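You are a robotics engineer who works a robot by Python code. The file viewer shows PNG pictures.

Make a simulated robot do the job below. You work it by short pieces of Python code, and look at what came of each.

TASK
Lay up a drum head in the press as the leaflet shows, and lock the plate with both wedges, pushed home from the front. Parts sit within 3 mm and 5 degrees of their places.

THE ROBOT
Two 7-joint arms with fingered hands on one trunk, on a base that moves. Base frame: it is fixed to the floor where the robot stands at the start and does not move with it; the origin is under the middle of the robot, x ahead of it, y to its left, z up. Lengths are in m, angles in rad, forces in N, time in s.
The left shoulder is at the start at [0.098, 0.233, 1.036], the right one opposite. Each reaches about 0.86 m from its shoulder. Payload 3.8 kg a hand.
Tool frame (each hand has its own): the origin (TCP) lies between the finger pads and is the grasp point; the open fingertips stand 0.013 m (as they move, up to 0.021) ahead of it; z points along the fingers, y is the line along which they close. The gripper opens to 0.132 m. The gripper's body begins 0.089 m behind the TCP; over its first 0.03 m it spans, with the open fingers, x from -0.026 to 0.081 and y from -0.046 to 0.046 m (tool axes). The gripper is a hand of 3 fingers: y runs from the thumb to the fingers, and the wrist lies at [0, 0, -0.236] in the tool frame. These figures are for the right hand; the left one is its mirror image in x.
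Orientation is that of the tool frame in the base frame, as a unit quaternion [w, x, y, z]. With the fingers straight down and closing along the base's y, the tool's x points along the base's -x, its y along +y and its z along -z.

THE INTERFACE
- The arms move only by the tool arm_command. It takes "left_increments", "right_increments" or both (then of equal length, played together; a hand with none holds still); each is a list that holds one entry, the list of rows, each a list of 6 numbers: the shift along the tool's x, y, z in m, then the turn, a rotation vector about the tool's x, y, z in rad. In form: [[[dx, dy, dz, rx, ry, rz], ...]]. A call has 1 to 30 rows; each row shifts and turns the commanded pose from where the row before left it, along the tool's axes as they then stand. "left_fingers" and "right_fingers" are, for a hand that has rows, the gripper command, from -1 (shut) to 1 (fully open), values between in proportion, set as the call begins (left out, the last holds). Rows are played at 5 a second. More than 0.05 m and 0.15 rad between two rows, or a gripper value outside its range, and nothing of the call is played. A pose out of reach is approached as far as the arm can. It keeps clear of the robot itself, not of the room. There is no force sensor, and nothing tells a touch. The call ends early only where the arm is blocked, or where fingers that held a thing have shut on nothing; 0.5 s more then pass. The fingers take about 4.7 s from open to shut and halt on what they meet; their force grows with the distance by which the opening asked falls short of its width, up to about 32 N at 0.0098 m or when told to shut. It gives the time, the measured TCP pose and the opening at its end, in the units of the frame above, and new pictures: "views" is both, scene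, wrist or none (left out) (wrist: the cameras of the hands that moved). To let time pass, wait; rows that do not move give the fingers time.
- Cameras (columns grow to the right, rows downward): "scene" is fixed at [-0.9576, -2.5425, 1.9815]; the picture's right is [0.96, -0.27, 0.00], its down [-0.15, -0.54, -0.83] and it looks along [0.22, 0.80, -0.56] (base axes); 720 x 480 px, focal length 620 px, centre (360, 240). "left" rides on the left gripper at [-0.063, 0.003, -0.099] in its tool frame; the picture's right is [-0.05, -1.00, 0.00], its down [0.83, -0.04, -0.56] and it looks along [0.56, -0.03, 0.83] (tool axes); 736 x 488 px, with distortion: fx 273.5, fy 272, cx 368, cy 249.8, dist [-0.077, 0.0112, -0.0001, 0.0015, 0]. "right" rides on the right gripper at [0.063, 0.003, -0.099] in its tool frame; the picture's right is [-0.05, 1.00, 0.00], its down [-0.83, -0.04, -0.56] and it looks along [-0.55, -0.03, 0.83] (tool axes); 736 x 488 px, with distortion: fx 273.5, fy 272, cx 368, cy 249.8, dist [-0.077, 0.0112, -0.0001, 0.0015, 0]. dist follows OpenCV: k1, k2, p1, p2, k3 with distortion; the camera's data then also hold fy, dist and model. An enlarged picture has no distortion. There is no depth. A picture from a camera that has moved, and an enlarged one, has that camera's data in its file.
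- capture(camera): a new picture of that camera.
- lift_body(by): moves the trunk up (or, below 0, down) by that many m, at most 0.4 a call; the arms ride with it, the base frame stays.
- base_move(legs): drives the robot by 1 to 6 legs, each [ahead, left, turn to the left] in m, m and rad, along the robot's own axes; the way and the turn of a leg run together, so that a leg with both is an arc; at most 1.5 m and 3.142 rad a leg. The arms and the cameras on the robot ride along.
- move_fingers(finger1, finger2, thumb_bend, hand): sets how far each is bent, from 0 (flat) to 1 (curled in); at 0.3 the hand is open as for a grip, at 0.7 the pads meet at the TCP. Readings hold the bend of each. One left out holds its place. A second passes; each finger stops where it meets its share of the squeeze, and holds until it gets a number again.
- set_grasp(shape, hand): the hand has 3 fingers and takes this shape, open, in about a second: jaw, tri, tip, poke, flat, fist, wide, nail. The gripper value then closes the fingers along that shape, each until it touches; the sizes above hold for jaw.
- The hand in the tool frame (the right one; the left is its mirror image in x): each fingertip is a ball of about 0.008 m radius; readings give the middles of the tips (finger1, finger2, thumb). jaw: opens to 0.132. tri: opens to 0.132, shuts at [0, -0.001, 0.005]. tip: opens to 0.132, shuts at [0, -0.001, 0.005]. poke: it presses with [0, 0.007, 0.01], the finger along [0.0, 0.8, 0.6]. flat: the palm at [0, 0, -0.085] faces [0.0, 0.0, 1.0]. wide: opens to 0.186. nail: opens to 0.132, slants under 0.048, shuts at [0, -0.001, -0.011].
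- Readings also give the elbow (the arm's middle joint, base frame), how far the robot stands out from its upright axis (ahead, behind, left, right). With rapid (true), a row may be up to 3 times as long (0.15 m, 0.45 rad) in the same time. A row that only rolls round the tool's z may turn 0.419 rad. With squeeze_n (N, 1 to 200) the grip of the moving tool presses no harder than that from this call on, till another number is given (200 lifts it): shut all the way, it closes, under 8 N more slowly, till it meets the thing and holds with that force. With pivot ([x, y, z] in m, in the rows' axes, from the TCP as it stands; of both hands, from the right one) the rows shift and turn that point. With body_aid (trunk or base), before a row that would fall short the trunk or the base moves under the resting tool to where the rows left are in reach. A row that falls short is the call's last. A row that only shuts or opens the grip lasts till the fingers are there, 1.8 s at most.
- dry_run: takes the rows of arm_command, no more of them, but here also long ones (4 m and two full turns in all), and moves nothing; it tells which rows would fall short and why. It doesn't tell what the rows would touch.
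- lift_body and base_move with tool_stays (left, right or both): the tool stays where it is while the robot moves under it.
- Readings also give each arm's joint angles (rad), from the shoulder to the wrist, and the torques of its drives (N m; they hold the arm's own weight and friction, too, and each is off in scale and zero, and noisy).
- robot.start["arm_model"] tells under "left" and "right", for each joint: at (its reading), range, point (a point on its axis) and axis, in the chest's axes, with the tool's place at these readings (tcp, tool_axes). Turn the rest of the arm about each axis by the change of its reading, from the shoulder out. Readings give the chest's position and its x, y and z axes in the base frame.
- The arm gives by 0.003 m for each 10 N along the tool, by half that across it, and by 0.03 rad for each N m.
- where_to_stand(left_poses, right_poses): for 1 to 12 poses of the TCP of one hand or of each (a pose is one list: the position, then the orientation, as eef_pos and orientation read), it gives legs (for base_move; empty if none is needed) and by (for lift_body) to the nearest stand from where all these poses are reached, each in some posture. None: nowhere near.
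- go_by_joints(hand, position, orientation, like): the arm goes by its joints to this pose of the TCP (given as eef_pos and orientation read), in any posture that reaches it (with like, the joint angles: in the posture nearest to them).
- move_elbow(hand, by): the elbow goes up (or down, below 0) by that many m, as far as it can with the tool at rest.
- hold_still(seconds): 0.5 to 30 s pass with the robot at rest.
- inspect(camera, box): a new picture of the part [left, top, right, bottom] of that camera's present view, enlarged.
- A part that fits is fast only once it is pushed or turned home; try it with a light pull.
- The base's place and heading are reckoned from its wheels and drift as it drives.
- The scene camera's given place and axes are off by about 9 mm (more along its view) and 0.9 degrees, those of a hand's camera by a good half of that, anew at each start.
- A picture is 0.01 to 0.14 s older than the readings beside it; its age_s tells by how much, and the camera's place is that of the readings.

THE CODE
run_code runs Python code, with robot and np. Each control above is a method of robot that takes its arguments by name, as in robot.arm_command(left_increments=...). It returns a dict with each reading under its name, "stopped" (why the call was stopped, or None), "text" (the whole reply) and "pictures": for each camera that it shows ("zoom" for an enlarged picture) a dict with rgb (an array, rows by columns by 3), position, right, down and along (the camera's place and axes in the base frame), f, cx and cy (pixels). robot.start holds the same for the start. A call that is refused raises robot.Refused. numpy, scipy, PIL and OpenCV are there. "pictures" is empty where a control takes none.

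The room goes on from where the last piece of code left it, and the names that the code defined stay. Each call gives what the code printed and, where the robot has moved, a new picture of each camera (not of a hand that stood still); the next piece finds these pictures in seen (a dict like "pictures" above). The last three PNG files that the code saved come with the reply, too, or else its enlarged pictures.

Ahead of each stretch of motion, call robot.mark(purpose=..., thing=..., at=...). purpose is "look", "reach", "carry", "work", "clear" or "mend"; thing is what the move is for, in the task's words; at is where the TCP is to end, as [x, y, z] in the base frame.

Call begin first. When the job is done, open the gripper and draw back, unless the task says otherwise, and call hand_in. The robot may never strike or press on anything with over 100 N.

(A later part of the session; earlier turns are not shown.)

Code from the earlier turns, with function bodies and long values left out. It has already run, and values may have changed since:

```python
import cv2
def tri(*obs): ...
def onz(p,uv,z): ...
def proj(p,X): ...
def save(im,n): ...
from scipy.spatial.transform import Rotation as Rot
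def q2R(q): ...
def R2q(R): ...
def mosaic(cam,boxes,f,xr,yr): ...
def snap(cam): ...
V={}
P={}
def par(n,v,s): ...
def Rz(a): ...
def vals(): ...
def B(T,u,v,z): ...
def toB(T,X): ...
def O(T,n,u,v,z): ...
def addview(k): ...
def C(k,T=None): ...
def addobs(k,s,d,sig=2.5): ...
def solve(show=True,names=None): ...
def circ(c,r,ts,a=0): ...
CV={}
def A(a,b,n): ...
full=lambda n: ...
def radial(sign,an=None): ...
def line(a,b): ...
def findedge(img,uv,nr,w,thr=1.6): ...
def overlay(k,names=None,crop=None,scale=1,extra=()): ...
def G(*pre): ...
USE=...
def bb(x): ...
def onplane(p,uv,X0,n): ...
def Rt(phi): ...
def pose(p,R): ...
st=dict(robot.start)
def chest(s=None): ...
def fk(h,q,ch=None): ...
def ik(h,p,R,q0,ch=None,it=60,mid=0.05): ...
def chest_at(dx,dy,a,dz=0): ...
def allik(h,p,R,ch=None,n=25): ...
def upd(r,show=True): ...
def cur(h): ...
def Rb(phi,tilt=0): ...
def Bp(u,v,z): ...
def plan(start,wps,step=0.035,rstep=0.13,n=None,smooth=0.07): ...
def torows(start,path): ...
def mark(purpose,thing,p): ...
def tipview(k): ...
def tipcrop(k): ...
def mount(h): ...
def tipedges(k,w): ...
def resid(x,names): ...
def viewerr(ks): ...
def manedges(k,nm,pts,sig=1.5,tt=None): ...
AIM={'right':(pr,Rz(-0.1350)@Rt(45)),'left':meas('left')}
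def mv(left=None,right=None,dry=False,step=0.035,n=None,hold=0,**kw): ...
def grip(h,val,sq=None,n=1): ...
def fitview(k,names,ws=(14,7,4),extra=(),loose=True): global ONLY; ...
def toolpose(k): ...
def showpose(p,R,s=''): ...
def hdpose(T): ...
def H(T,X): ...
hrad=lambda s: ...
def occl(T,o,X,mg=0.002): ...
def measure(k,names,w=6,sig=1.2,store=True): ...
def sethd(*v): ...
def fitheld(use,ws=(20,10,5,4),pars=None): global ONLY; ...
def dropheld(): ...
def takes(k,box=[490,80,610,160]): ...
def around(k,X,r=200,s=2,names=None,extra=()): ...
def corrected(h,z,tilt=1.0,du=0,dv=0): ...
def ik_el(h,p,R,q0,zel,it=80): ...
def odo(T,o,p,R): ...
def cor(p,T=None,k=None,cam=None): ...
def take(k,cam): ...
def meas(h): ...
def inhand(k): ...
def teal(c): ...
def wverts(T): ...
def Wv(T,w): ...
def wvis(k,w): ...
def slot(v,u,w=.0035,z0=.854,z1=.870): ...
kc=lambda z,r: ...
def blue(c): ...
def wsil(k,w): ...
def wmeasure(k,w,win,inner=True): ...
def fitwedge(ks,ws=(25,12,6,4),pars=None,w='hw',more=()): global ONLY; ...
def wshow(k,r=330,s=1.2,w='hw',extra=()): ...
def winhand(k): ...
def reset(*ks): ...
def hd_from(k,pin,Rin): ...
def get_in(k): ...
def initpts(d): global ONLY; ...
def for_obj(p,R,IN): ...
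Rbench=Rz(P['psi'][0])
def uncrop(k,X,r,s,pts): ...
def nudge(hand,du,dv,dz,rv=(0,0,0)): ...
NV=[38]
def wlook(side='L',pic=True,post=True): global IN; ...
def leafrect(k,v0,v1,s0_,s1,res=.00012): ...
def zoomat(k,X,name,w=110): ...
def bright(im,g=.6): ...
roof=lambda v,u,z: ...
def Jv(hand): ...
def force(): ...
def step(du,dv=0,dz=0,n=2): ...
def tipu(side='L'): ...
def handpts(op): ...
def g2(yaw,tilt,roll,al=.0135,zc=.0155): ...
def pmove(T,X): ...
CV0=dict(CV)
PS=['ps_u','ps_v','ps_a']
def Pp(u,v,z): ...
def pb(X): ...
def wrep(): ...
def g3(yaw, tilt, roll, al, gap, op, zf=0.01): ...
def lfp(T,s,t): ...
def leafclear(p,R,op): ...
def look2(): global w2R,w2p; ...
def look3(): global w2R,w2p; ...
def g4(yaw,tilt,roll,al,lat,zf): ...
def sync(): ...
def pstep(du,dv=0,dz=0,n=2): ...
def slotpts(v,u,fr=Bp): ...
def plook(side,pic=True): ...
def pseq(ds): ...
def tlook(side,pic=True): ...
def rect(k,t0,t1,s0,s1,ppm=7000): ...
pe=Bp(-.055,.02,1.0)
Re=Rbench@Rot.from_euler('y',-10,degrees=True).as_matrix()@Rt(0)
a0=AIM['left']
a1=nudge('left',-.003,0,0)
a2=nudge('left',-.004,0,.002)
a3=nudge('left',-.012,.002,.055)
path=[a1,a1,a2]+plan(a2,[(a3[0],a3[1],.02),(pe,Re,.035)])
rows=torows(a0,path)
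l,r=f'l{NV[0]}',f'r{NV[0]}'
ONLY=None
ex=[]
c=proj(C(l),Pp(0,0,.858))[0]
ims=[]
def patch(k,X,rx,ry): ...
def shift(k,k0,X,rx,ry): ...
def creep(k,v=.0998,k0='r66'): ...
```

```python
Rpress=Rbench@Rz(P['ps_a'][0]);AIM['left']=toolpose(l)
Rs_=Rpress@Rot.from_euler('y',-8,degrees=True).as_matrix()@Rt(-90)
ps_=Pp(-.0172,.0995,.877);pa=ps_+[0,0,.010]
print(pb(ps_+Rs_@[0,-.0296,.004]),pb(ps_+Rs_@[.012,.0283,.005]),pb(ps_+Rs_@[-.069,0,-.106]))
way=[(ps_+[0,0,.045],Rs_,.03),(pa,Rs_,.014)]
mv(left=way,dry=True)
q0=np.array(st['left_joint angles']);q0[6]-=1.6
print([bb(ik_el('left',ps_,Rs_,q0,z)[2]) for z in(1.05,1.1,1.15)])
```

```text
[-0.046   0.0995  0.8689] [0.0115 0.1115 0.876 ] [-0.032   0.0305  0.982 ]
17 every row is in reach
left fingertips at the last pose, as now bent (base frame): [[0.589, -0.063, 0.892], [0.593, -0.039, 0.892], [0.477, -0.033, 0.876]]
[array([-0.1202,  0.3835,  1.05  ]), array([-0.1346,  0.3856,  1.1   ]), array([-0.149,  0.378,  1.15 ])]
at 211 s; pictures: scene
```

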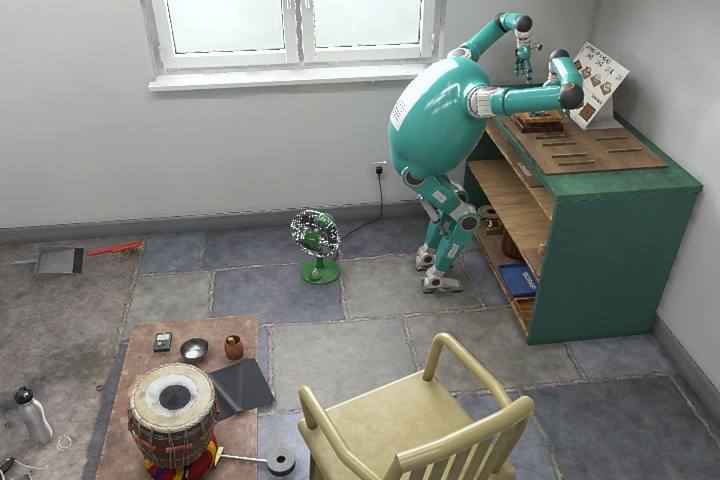

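```python
mark('reach','left wedge',ps_)
mv(left=way,left_fingers=0.058/0.093-1,squeeze_n=28)
def slook(side,k0=None):
    NV[0]+=1;l,r=f'l{NV[0]}',f'r{NV[0]}';take(l,'left');take(r,'right')
    fitview(r,G('mat_l','mat_f','sp_b','sp_f','topR','coneR'),(14,7,4))
    base=G('mat_f','mat_l','sp_f','sp_l','sp_b') if side=='L' else G('mat_f','sp_f','sp_r','sp_b')
    fitview(l,base,(24,10));fitview(l,base+['top'+side,'cone'+side],(24,14,8,4))
    fitwedge([l],(30,15,8,4),['hd_u','hd_v','hd_a']);wrep();p,R=toolpose(l);print('tool',pb(p),'aim',pb(AIM['left'][0]),'tips',[pb(p+R@np.array(t)).tolist() for t in st['left_fingertips']])
    save(around(l,Wv(vals(),'hw').mean(0),480,1,USE[l]+wvis(l,'hw')),'o1');dropheld()
sethd(*bb(Pp(-.0378,.0988,.858)),P['ps_a'][0]+.021,0,0)
slook('L')
```

```text
stopped: None clock 214.4
left B [-0.0056  0.098   0.8901] yaw-ps -91.16 z [ 0.1358 -0.0036 -0.9907] w 0.057 [0.53, 0.53, 0.53] q [1.845, 1.408, -0.887, 2.314, -1.412, 1.698, -1.796]
right B [-0.0432 -0.2744  0.9386] yaw-ps 72.79 z [ 0.0039 -0.0046 -1.    ] w 0.1319 [0.3, 0.3, 0.29] q [2.25, 1.389, -1.18, 2.257, -1.119, 1.669, 1.719]
base [0.0936, -0.1824, -0.14] chest [0.1462, -0.1912, 1.0252]
left 17 rows; err mm [ 2.8 -0.2  3.1] mrad [-0.7  3.3  2. ] elbow [-0.1177  0.3808  1.0694] tips [[-0.0118, 0.0368, 0.006], [0.0118, 0.037, 0.0053], [-0.0003, -0.0378, 0.0041]]
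cost 7.949742543546625 140
hd_u -0.0301±0.1; hd_v 0.1002±0.1; hd_a 0.0016±2.4
PRESS frame: head bottom [-0.0378  0.0987  0.858 ] tip bottom [0.0369 0.1004 0.858 ] tip top [0.0369 0.1004 0.8653] yaw 1.27 roll 0.00 pitch 0.00
tool [-0.0155  0.0995  0.8906] aim [-0.0172  0.0995  0.887 ] tips [[0.0218, 0.0877, 0.8897], [0.0219, 0.1113, 0.8904], [-0.0524, 0.0992, 0.8814]]
at 214 s; pictures: scene, left, o1.png
```

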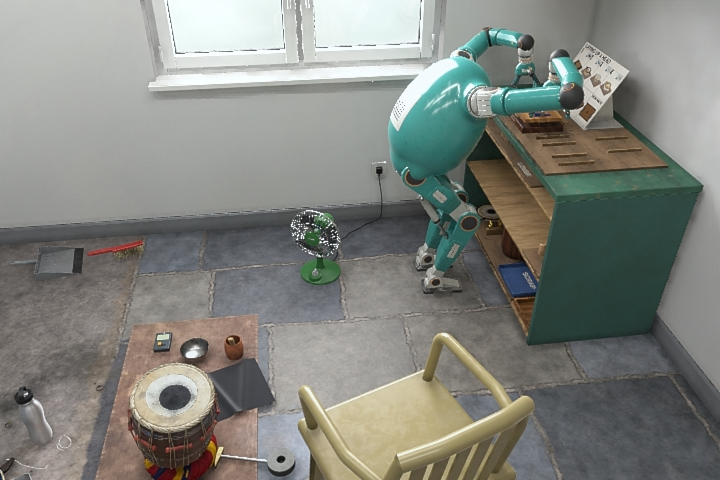

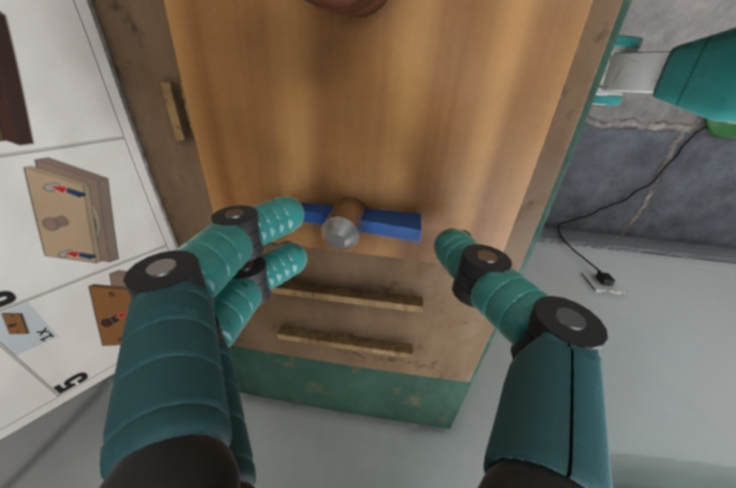

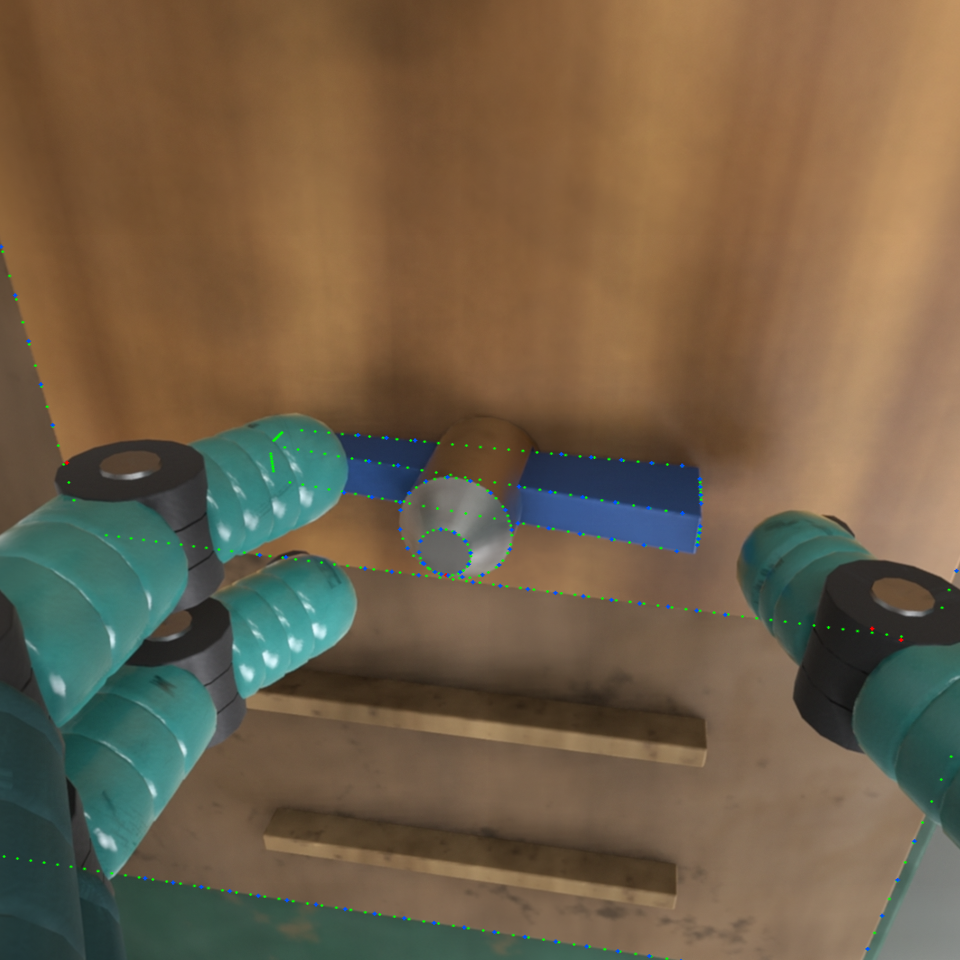

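```python
sync()
mark('work','left wedge',ps_)
pseq([(-.0006,0,-.003),(-.0006,0,-.005),(-.0003,0,-.003),(0,0,-.0012)])
z=meas('left')[0][2];print(z)
if 0.8755<z<0.8795:
    grip('left',-1,28,1)
slook('L')
```

```text
None aim [-0.0092  0.1005  0.8784] at [-0.0081  0.0995  0.8769] F [ 2.6 -0.1 -6.9] 0.057
0.8769
grip None 220.6 0.0346 [0.61, 0.6, 0.59] [[-0.0125, 0.0229, 0.0054], [0.0116, 0.0233, 0.0035], [-0.0005, -0.0248, 0.0027]] [-0.007   0.0976  0.8761]
cost 14.618663036460685 85
hd_u -0.0277±1.2; hd_v 0.1007±0.1; hd_a -0.0169±7.2
PRESS frame: head bottom [-0.0355  0.0992  0.858 ] tip bottom [0.0393 0.0995 0.858 ] tip top [0.0393 0.0995 0.8653] yaw 0.21 roll 0.00 pitch 0.00
tool [-0.0171  0.1004  0.8757] aim [-0.017   0.0995  0.8784] tips [[0.0063, 0.0879, 0.8736], [0.0064, 0.112, 0.8755], [-0.0413, 0.0999, 0.8696]]
at 257 s; pictures: scene, left, o1.png
```

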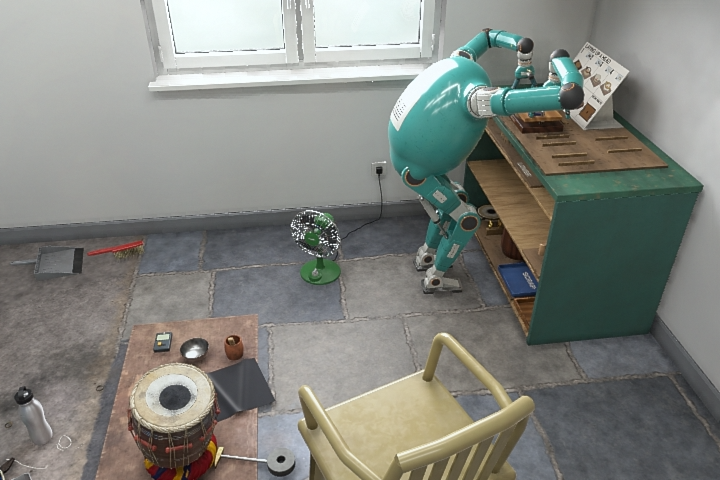

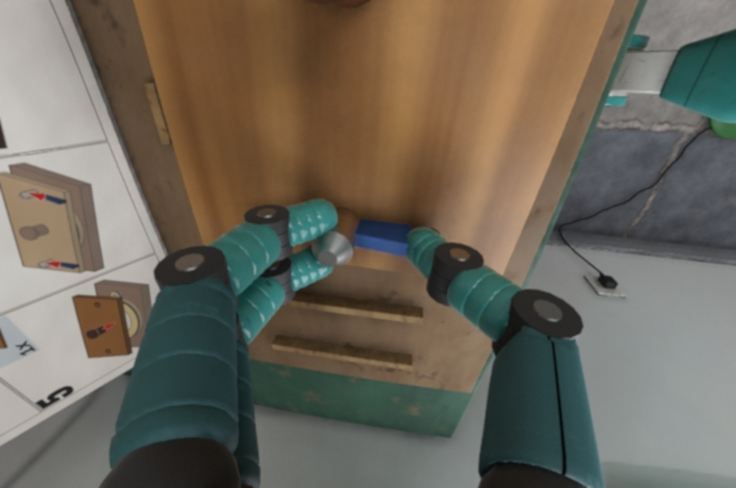

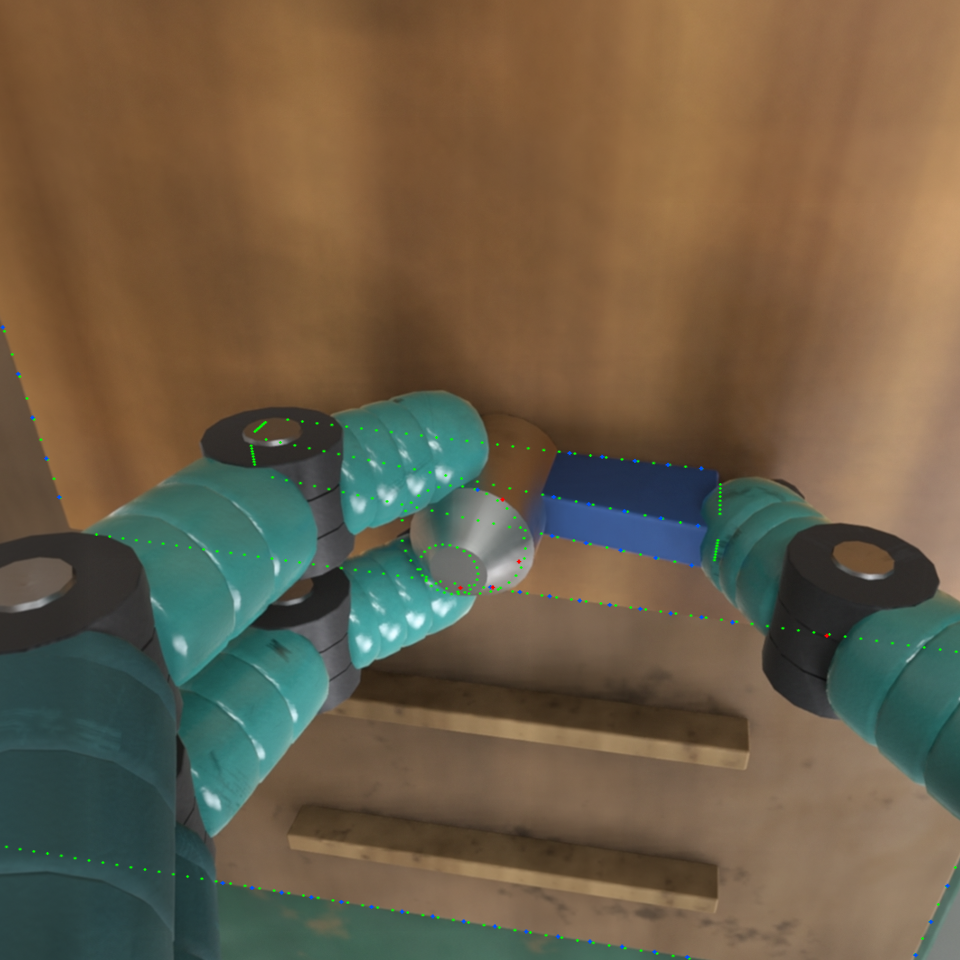

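```python
grip('left',0.06/0.093-1,None,1)
slook('L');print(creep(f'r{NV[0]}'),creep(f'r{NV[0]}',-.0998,'r89'))
r=f'r{NV[0]}';save(around(r,Bp(0,0,.86),380,1.2,[]),'o2')
```

```text
grip None 260.0 0.0596 [0.52, 0.52, 0.52] [[-0.0119, 0.0381, 0.0051], [0.012, 0.0378, 0.0049], [-0.0004, -0.0379, 0.0032]] [-0.0074  0.0966  0.8763]
cost 17.835388741216594 119
hd_u -0.0253±0.1; hd_v 0.1008±0.1; hd_a -0.0277±2.6
PRESS frame: head bottom [-0.0331  0.0995  0.858 ] tip bottom [0.0417 0.0989 0.858 ] tip top [0.0417 0.0989 0.8653] yaw -0.41 roll 0.00 pitch 0.00
tool [-0.0161  0.1002  0.8769] aim [-0.017   0.0995  0.8784] tips [[0.0223, 0.0882, 0.8768], [0.0221, 0.1121, 0.877], [-0.0532, 0.1, 0.8688]]
(3.65, 3.69) (None, None)
at 260 s; pictures: scene, left, o1.png, o2.png
```

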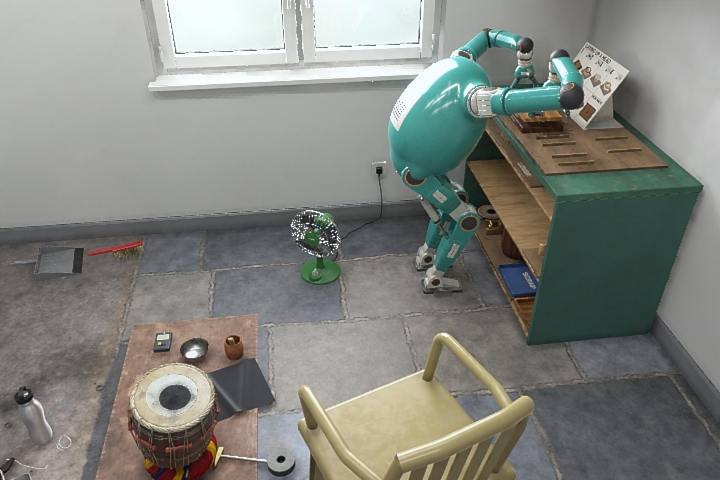

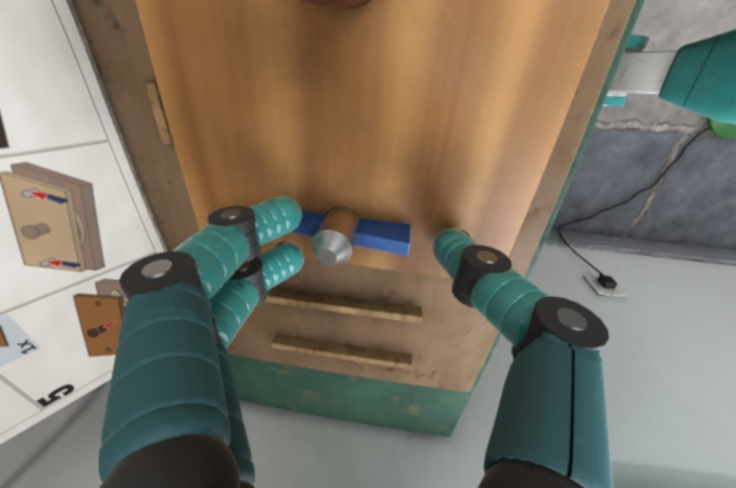

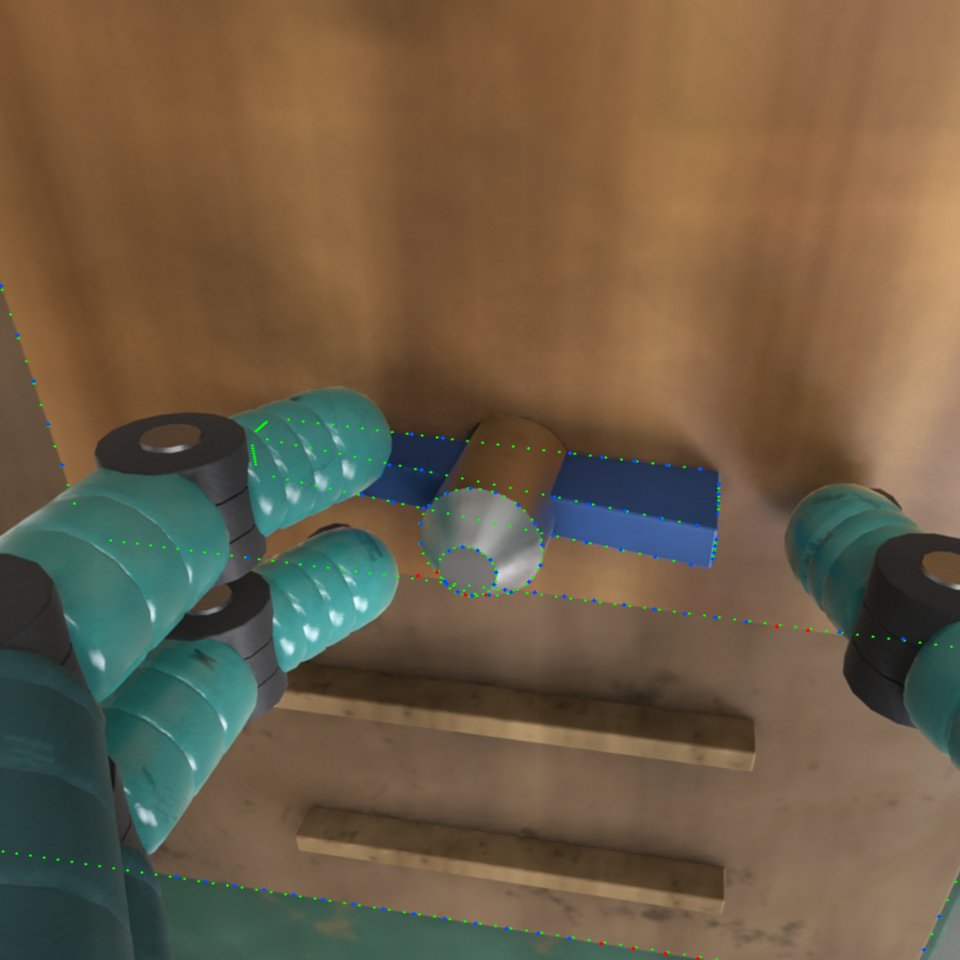

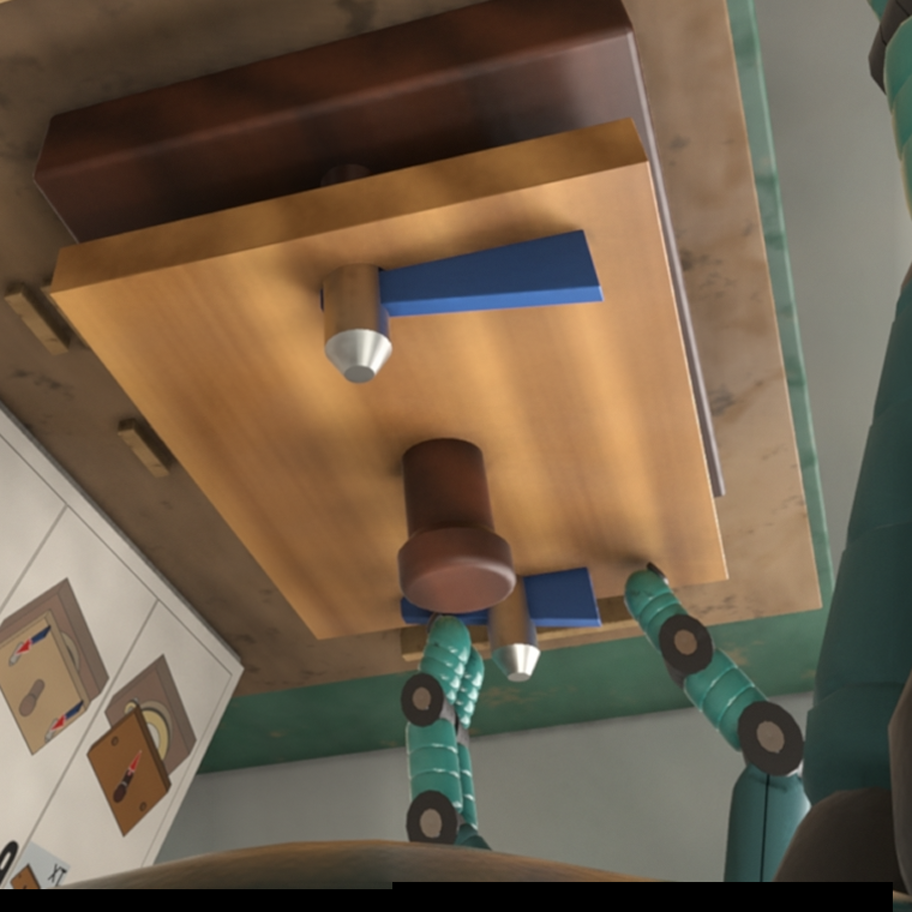

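```python
l,r=f'l{NV[0]}',f'r{NV[0]}'
par('sp_t',0,0.1)
def tiltv(T,X):
    X=np.array(X);v=(X-B(T,0,0,0))@Rz(T['psi'])[:,1];X[:,2]+=T['sp_t']*(.082-v);return X
for n in G('sp_'):
    fn,ts,nf=CV0[n];CV[n]=((lambda T,t,fn=fn:pmove(T,tiltv(T,fn(T,t)))),ts,nf)
def state(ks,ws=(20,10,5,3)):
    global ONLY
    N={'r':G('mat_l','mat_f','sp_r','sp_b','sp_f','topR','coneR','topL','coneL'),'l':G('mat_f','mat_l','sp_','top','cone')}
    ONLY=list(ks);nn=[f'{k}_{a}{i}' for k in ks for a in 'tr' for i in range(3)]
    try:
        for w in ws:
            for k in ks: USE[k]=N[k[0]];measure(k,USE[k],w)
            solve(w==ws[-1],nn+PS+['sp_t','sp_u'])
    finally: ONLY=None
P['sp_t'][0]=.018
state([l,r])
sethd(*bb(Pp(-.065,-.0998,.858+.182*P['sp_t'][0])),P['ps_a'][0],0,0);fitwedge([r],(20,10,6,4),['hd_u','hd_z','hd_rv']);wrep()
save(around(r,Bp(0,0,.86),380,1.3,USE[r]+wvis(r,'hw')),'o1');dropheld()
print(creep('r91'),V['r91']['st']['clock'])
save(around('r91',Bp(0,0,.86),380,1.0,[]),'o2')
```

```text
cost 20.55060509397304 271
ps_u 0.0046±0.2; ps_v -0.0001±0.4; ps_a -0.0300±0.8; sp_t 0.0169±1.5; sp_u 0.0010±0.1
cost 13.535125425867964 202
hd_u -0.0619±0.1; hd_z 0.8612±0.2; hd_rv -0.0019±4.8
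PRESS frame: head bottom [-0.0635 -0.0998  0.8612] tip bottom [ 0.0113 -0.0998  0.8613] tip top [ 0.0113 -0.0998  0.8686] yaw 0.00 roll 0.00 pitch -0.11
(None, None) 220.6
at 260 s; pictures: o1.png, o2.png
```

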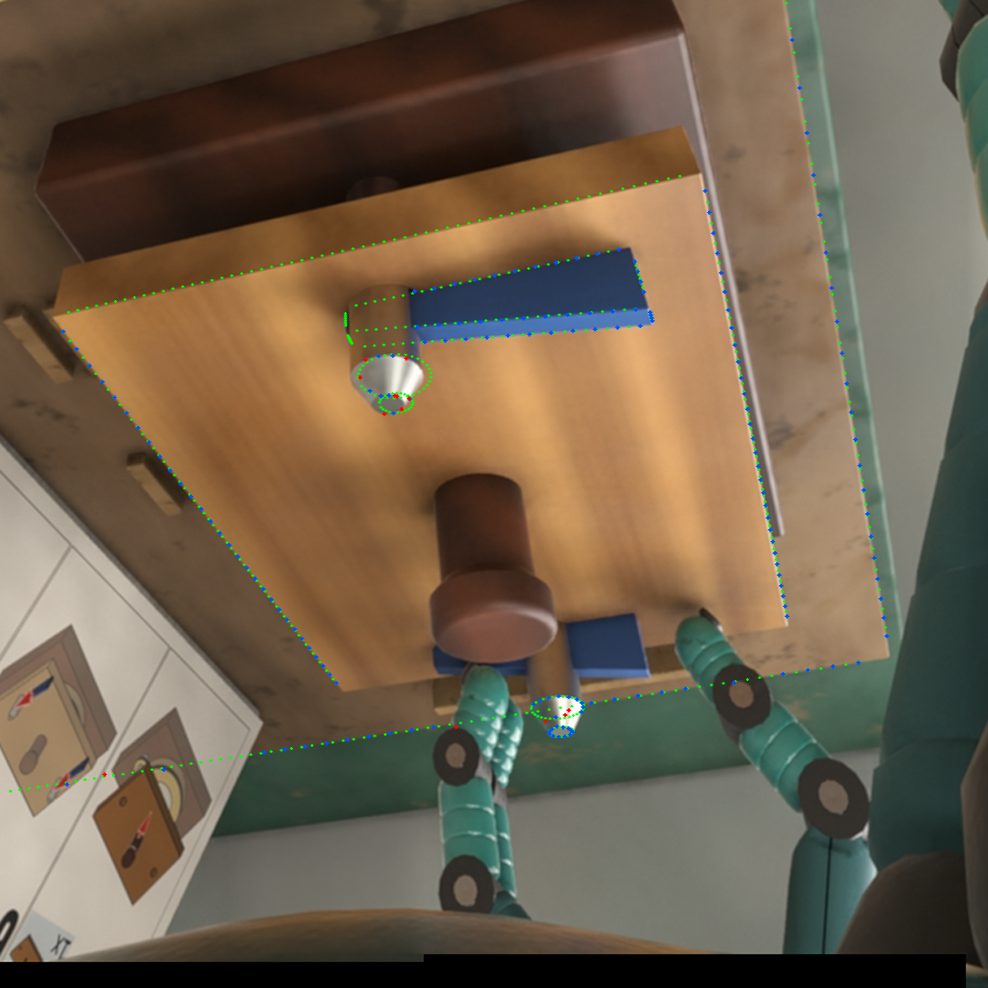

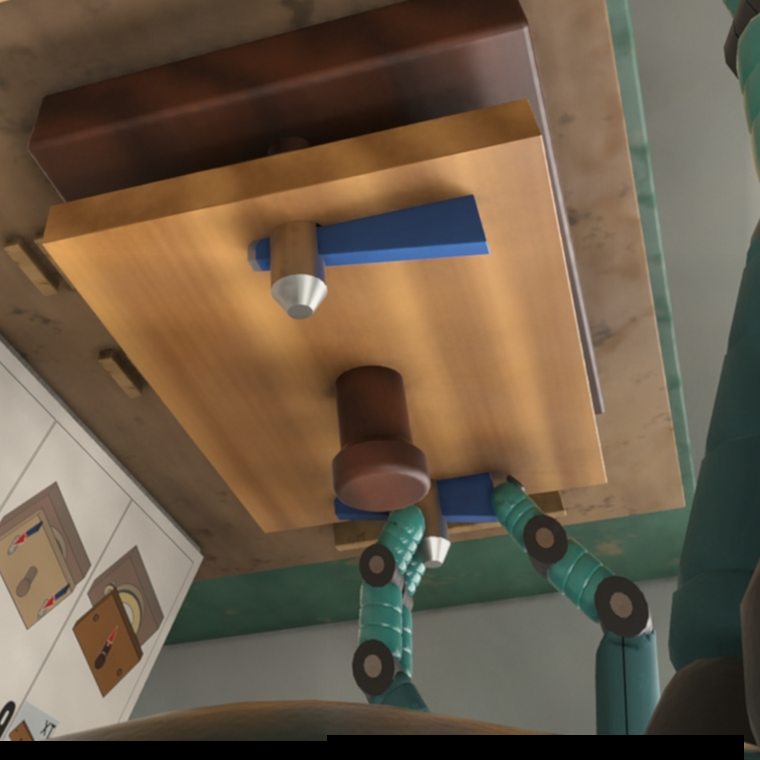

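```python
state([l,r],(8,4,3))
sync();Rpress=Rbench@Rz(P['ps_a'][0]);Rs_=Rpress@Rot.from_euler('y',-8,degrees=True).as_matrix()@Rt(-90)
pr_=Pp(-.029,-.0998,.8833)
way=[(Pp(-.018,.095,.932),Rs_,.02),(Pp(-.025,0,.942),Rs_,.035),(Pp(-.029,-.095,.932),Rs_,.035),(pr_+[0,0,.006],Rs_,.015)]
print([pb(p).tolist() for p,_ in plan(AIM['left'],way)])
mv(left=way,dry=True)
```

```text
cost 21.145553842008425 273
ps_u 0.0046±0.2; ps_v -0.0001±0.4; ps_a -0.0301±0.8; sp_t 0.0170±1.5; sp_u 0.0010±0.1
[[-0.0164, 0.0988, 0.8846], [-0.0169, 0.0977, 0.8983], [-0.0176, 0.0948, 0.9155], [-0.0187, 0.0837, 0.9287], [-0.0206, 0.0593, 0.9353], [-0.0228, 0.0288, 0.9387], [-0.0248, -0.0024, 0.9399], [-0.0264, -0.0335, 0.9383], [-0.0277, -0.0636, 0.9348], [-0.0286, -0.0863, 0.9286], [-0.029, -0.0956, 0.9178], [-0.029, -0.098, 0.9047], [-0.029, -0.0992, 0.8945], [-0.029, -0.0998, 0.8893]]
14 every row is in reach
left fingertips at the last pose, as now bent (base frame): [[0.523, -0.254, 0.889], [0.527, -0.231, 0.889], [0.45, -0.23, 0.879]]
at 260 s; pictures: scene
```

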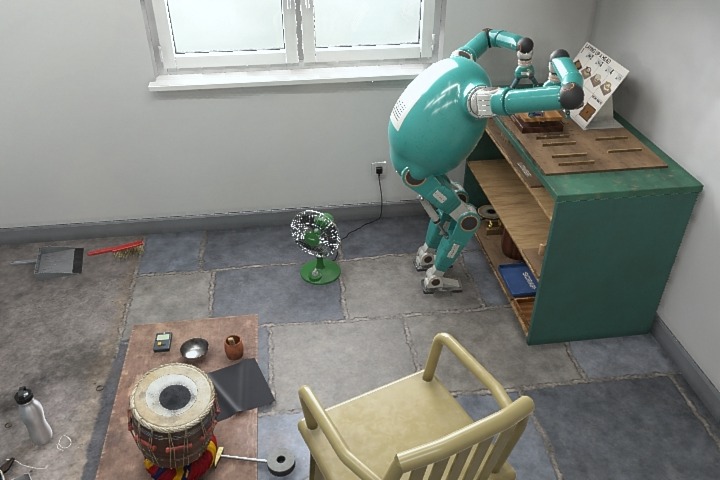

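```python
mark('mend','second wedge',pr_)
mv(left=way,left_fingers=0.089/0.093-1,squeeze_n=20)
def slook2(v,pic=True):
    NV[0]+=1;l,r=f'l{NV[0]}',f'r{NV[0]}';take(l,'left');take(r,'right')
    fitview(r,G('mat_l','mat_f'),(14,7));fitview(l,G('mat_f','sp_f','sp_b','sp_r' if v<0 else 'sp_l'),(26,12));state([l,r],(16,8,4))
    fitwedge([l],(40,20,8,4),['hd_u','hd_v','hd_a']);fitwedge([l,r],(8,4));wrep();p,R=toolpose(l);print('tool',pb(p),'aim',pb(AIM['left'][0]),'tips',[pb(p+R@np.array(t)).tolist() for t in st['left_fingertips']],'creepL',creep(r))
    save(np.hstack([around(l,Wv(vals(),'hw').mean(0),480,.8,USE[l]+wvis(l,'hw')),around(r,Bp(0,0,.86),384,1,USE[r]+wvis(r,'hw'))]),'o1');dropheld()
sethd(*bb(Pp(-.064,-.0998,.8612)),P['ps_a'][0],0,0)
slook2(-1)
```

```text
stopped: None clock 263.2
left B [-0.0281 -0.1026  0.8881] yaw-ps -91.59 z [ 0.1426  0.0006 -0.9898] w 0.0855 [0.43, 0.43, 0.45] q [2.215, 0.773, -1.208, 2.091, -1.459, 1.656, -1.353]
right B [-0.0432 -0.2743  0.9388] yaw-ps 72.79 z [ 0.0039 -0.0046 -1.    ] w 0.1319 [0.3, 0.3, 0.29] q [2.248, 1.388, -1.182, 2.257, -1.121, 1.669, 1.719]
base [0.0936, -0.1824, -0.14] chest [0.1441, -0.1896, 1.0261]
left 14 rows; err mm [-1.2 -1.4 -1.2] mrad [ 4.4 -3.6  4.8] elbow [-0.0131  0.1937  1.1003] tips [[-0.0117, 0.0524, 0.0049], [0.0122, 0.0522, 0.0045], [-0.0003, -0.0528, 0.0043]]
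cost 53.93570228375735 315
ps_u 0.0056±0.2; ps_v -0.0001±0.5; ps_a -0.0241±0.9; sp_t 0.0096±1.2; sp_u -0.0001±0.1
cost 33.63352674323809 201
hd_u -0.0620±0.1; hd_v -0.0981±0.1; hd_a -0.0278±2.7
cost 53.30188500088385 386
hd_u -0.0621±0.1; hd_v -0.0979±0.2; hd_z 0.8606±0.2; hd_a -0.0295±4.9; hd_ru -0.0211±7.3; hd_rv -0.0044±6.5
PRESS frame: head bottom [-0.0653 -0.0994  0.8606] tip bottom [ 0.0095 -0.0998  0.8609] tip top [ 0.0095 -0.0997  0.8682] yaw -0.31 roll -1.21 pitch -0.25
tool [-0.0318 -0.1001  0.8882] aim [-0.0306 -0.0996  0.8893] tips [[0.0207, -0.112, 0.8907], [0.0206, -0.0881, 0.8912], [-0.0834, -0.1001, 0.8764]] creepL (3.71, 3.85)
at 263 s; pictures: scene, left, o1.png
```

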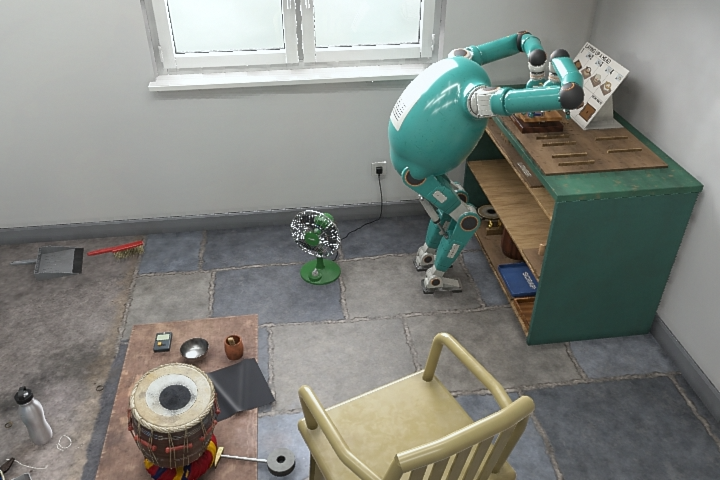

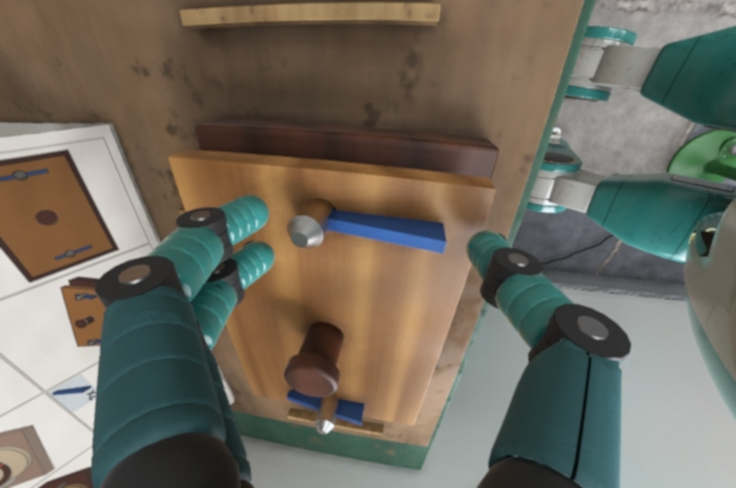

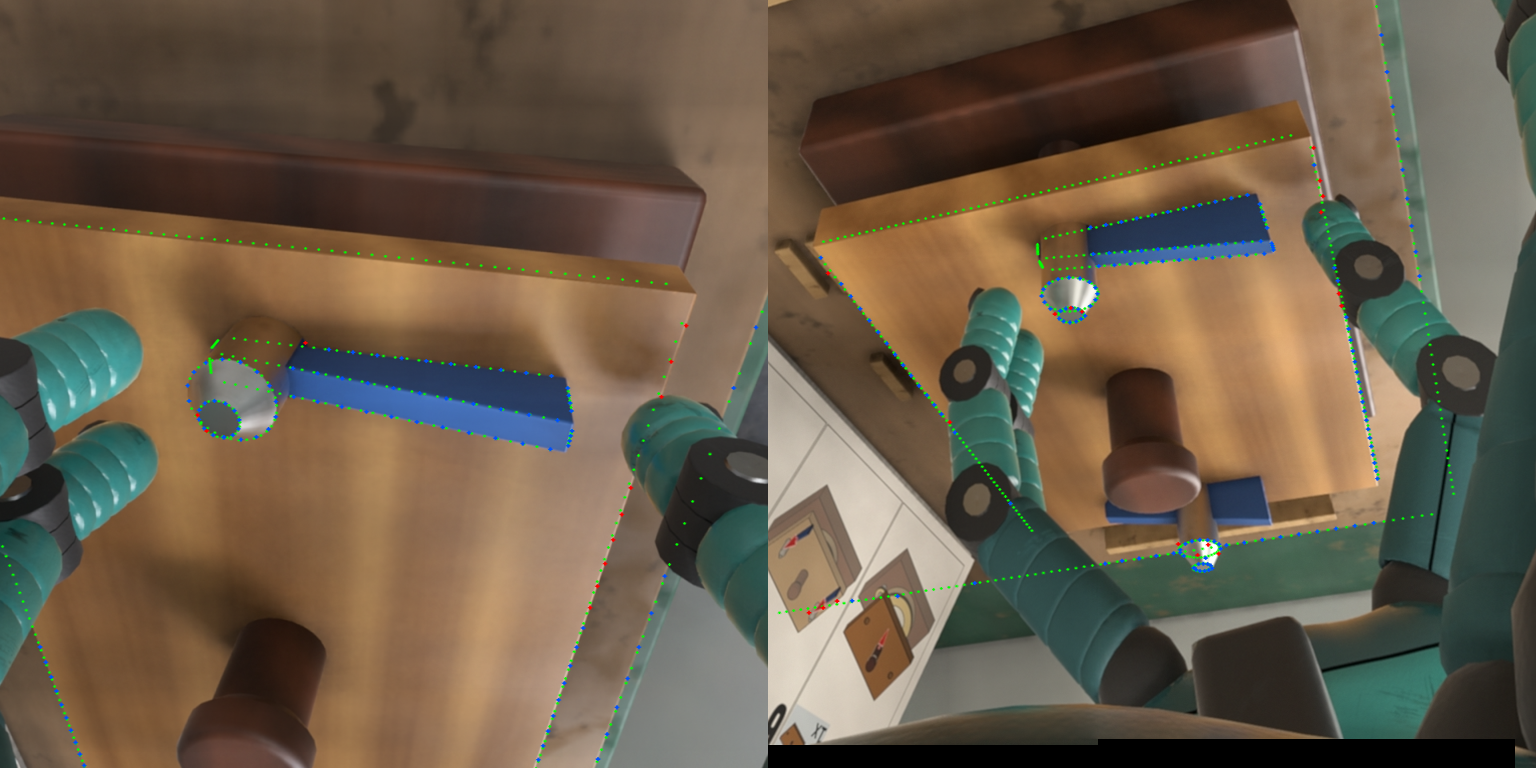

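```python
sync();Rpress=Rbench@Rz(P['ps_a'][0]);TQ0=np.array(st['left_joint torques'])
mark('mend','second wedge',AIM['left'][0]+Rpress@[.04,0,-.007])
pseq([(.002,.0002,-.002),(.004,.0002,-.002),(.004,0,-.001),(.004,0,-.0005),(.004,0,-.0005),(.004,0,-.0005),(.003,0,-.0003)])
sethd(*bb(Pp(-.051,-.0998,.860)),P['ps_a'][0],0,0)
slook2(-1)
```

```text
None aim [-0.0036 -0.0996  0.8814] at [-0.0018 -0.0995  0.8819] F [-0.5  0.3 -0.4] 0.0855
cost 37.52805692037701 337
ps_u 0.0054±0.2; ps_v -0.0000±0.5; ps_a -0.0214±0.6; sp_t 0.0016±1.1; sp_u -0.0004±0.1
cost 20.87021227366123 214
hd_u -0.0465±0.1; hd_v -0.0990±0.1; hd_a -0.0234±1.7
cost 41.518757819788206 420
hd_u -0.0460±0.1; hd_v -0.0986±0.2; hd_z 0.8591±0.2; hd_a -0.0187±3.9; hd_ru -0.0094±7.3; hd_rv 0.0060±5.6
PRESS frame: head bottom [-0.0493 -0.0997  0.8591] tip bottom [ 0.0255 -0.0995  0.8587] tip top [ 0.0256 -0.0994  0.866 ] yaw 0.15 roll -0.54 pitch 0.34
tool [-0.0062 -0.0997  0.882 ] aim [-0.0069 -0.0997  0.8814] tips [[0.0463, -0.1118, 0.8846], [0.0462, -0.0879, 0.885], [-0.0579, -0.0997, 0.8703]] creepL (1.7, None)
at 265 s; pictures: scene, left, o1.png
```

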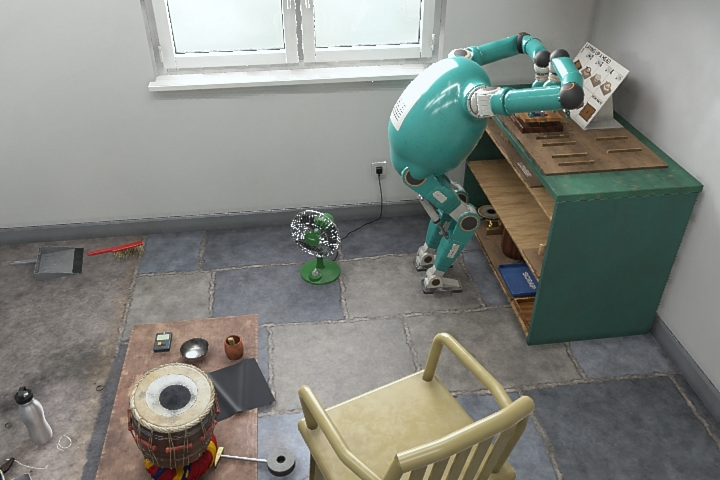

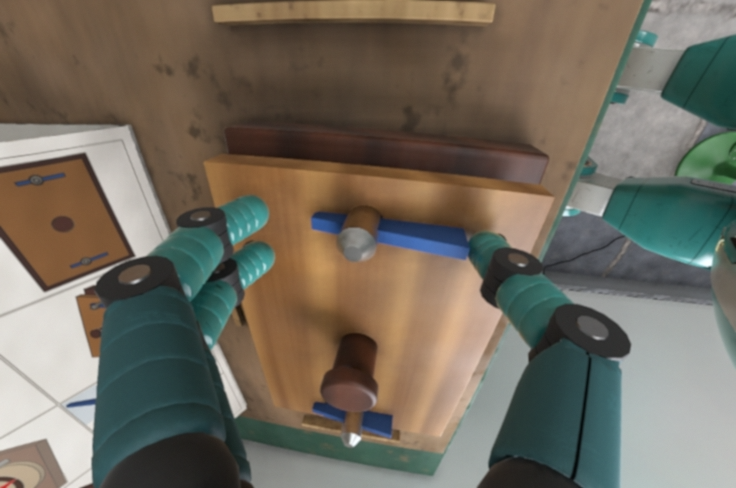

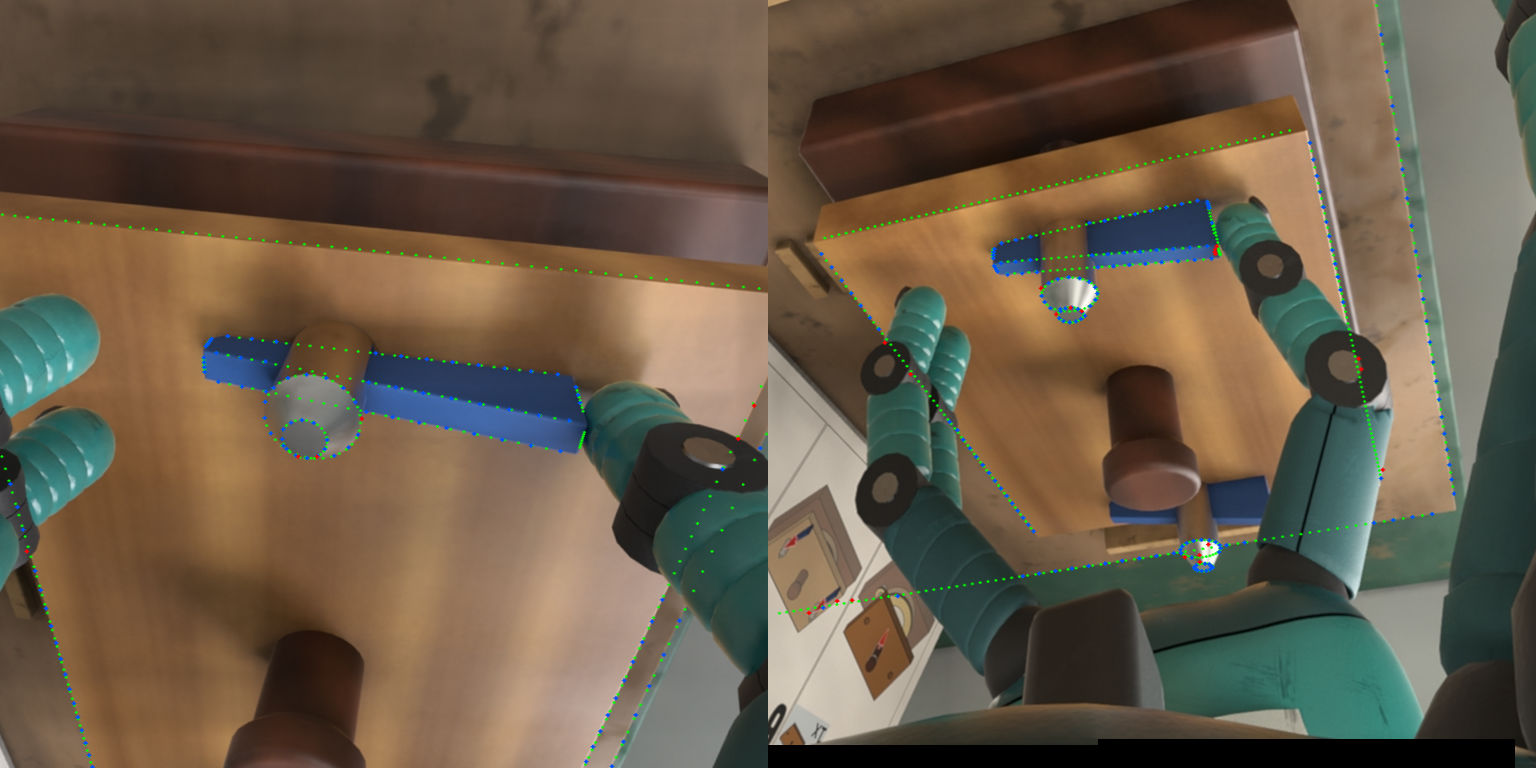

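```python
pseq([(.003,0,-.0003),(.003,0,-.0003),(.003,0,-.0002),(.002,0,0)])
sethd(*bb(Pp(-.0385,-.0998,.858)),P['ps_a'][0],0,0)
slook2(-1)
if force()[0]<3:
    pseq([(.002,0,0),(.002,0,0)]);slook2(-1)
```

```text
None aim [ 0.0074 -0.0998  0.8806] at [ 0.0085 -0.1009  0.8808] F [-0.5  0.5  1. ] 0.0855
cost 33.55578975002828 341
ps_u 0.0055±0.2; ps_v 0.0003±0.5; ps_a -0.0203±0.6; sp_t -0.0017±1.0; sp_u -0.0005±0.1
cost 19.74530265503145 212
hd_u -0.0355±0.1; hd_v -0.0985±0.1; hd_a -0.0200±1.7
cost 34.14214278994505 424
hd_u -0.0355±0.1; hd_v -0.0985±0.2; hd_z 0.8579±0.2; hd_a -0.0210±3.7; hd_ru -0.0097±7.5; hd_rv -0.0029±5.3
PRESS frame: head bottom [-0.039  -0.0996  0.8579] tip bottom [ 0.0358 -0.0996  0.8581] tip top [ 0.0357 -0.0996  0.8654] yaw -0.04 roll -0.56 pitch -0.17
tool [ 0.0041 -0.0995  0.8814] aim [ 0.0039 -0.1     0.8806] tips [[0.0566, -0.1116, 0.8839], [0.0565, -0.0877, 0.8843], [-0.0476, -0.0994, 0.8697]] creepL (None, None)
None aim [ 0.0114 -0.0999  0.8806] at [ 0.0127 -0.0993  0.8801] F [1.  0.3 1. ] 0.0854
cost 37.19446921622354 329
ps_u 0.0056±0.2; ps_v -0.0001±0.5; ps_a -0.0198±0.7; sp_t -0.0025±1.1; sp_u -0.0005±0.1
cost 20.671545684212056 208
hd_u -0.0332±0.1; hd_v -0.0988±0.1; hd_a -0.0237±1.6
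cost 35.470578465620314 405
hd_u -0.0331±0.1; hd_v -0.0987±0.2; hd_z 0.8579±0.2; hd_a -0.0218±3.8; hd_ru -0.0045±7.8; hd_rv 0.0003±5.5
PRESS frame: head bottom [-0.0368 -0.0994  0.8579] tip bottom [ 0.038  -0.0996  0.8579] tip top [ 0.038  -0.0995  0.8652] yaw -0.12 roll -0.26 pitch 0.02
tool [ 0.0088 -0.0995  0.8803] aim [ 0.0078 -0.0997  0.8806] tips [[0.0613, -0.1117, 0.8828], [0.0613, -0.0878, 0.8832], [-0.045, -0.0991, 0.8688]] creepL (None, None)
at 267 s; pictures: scene, left, o1.png
```

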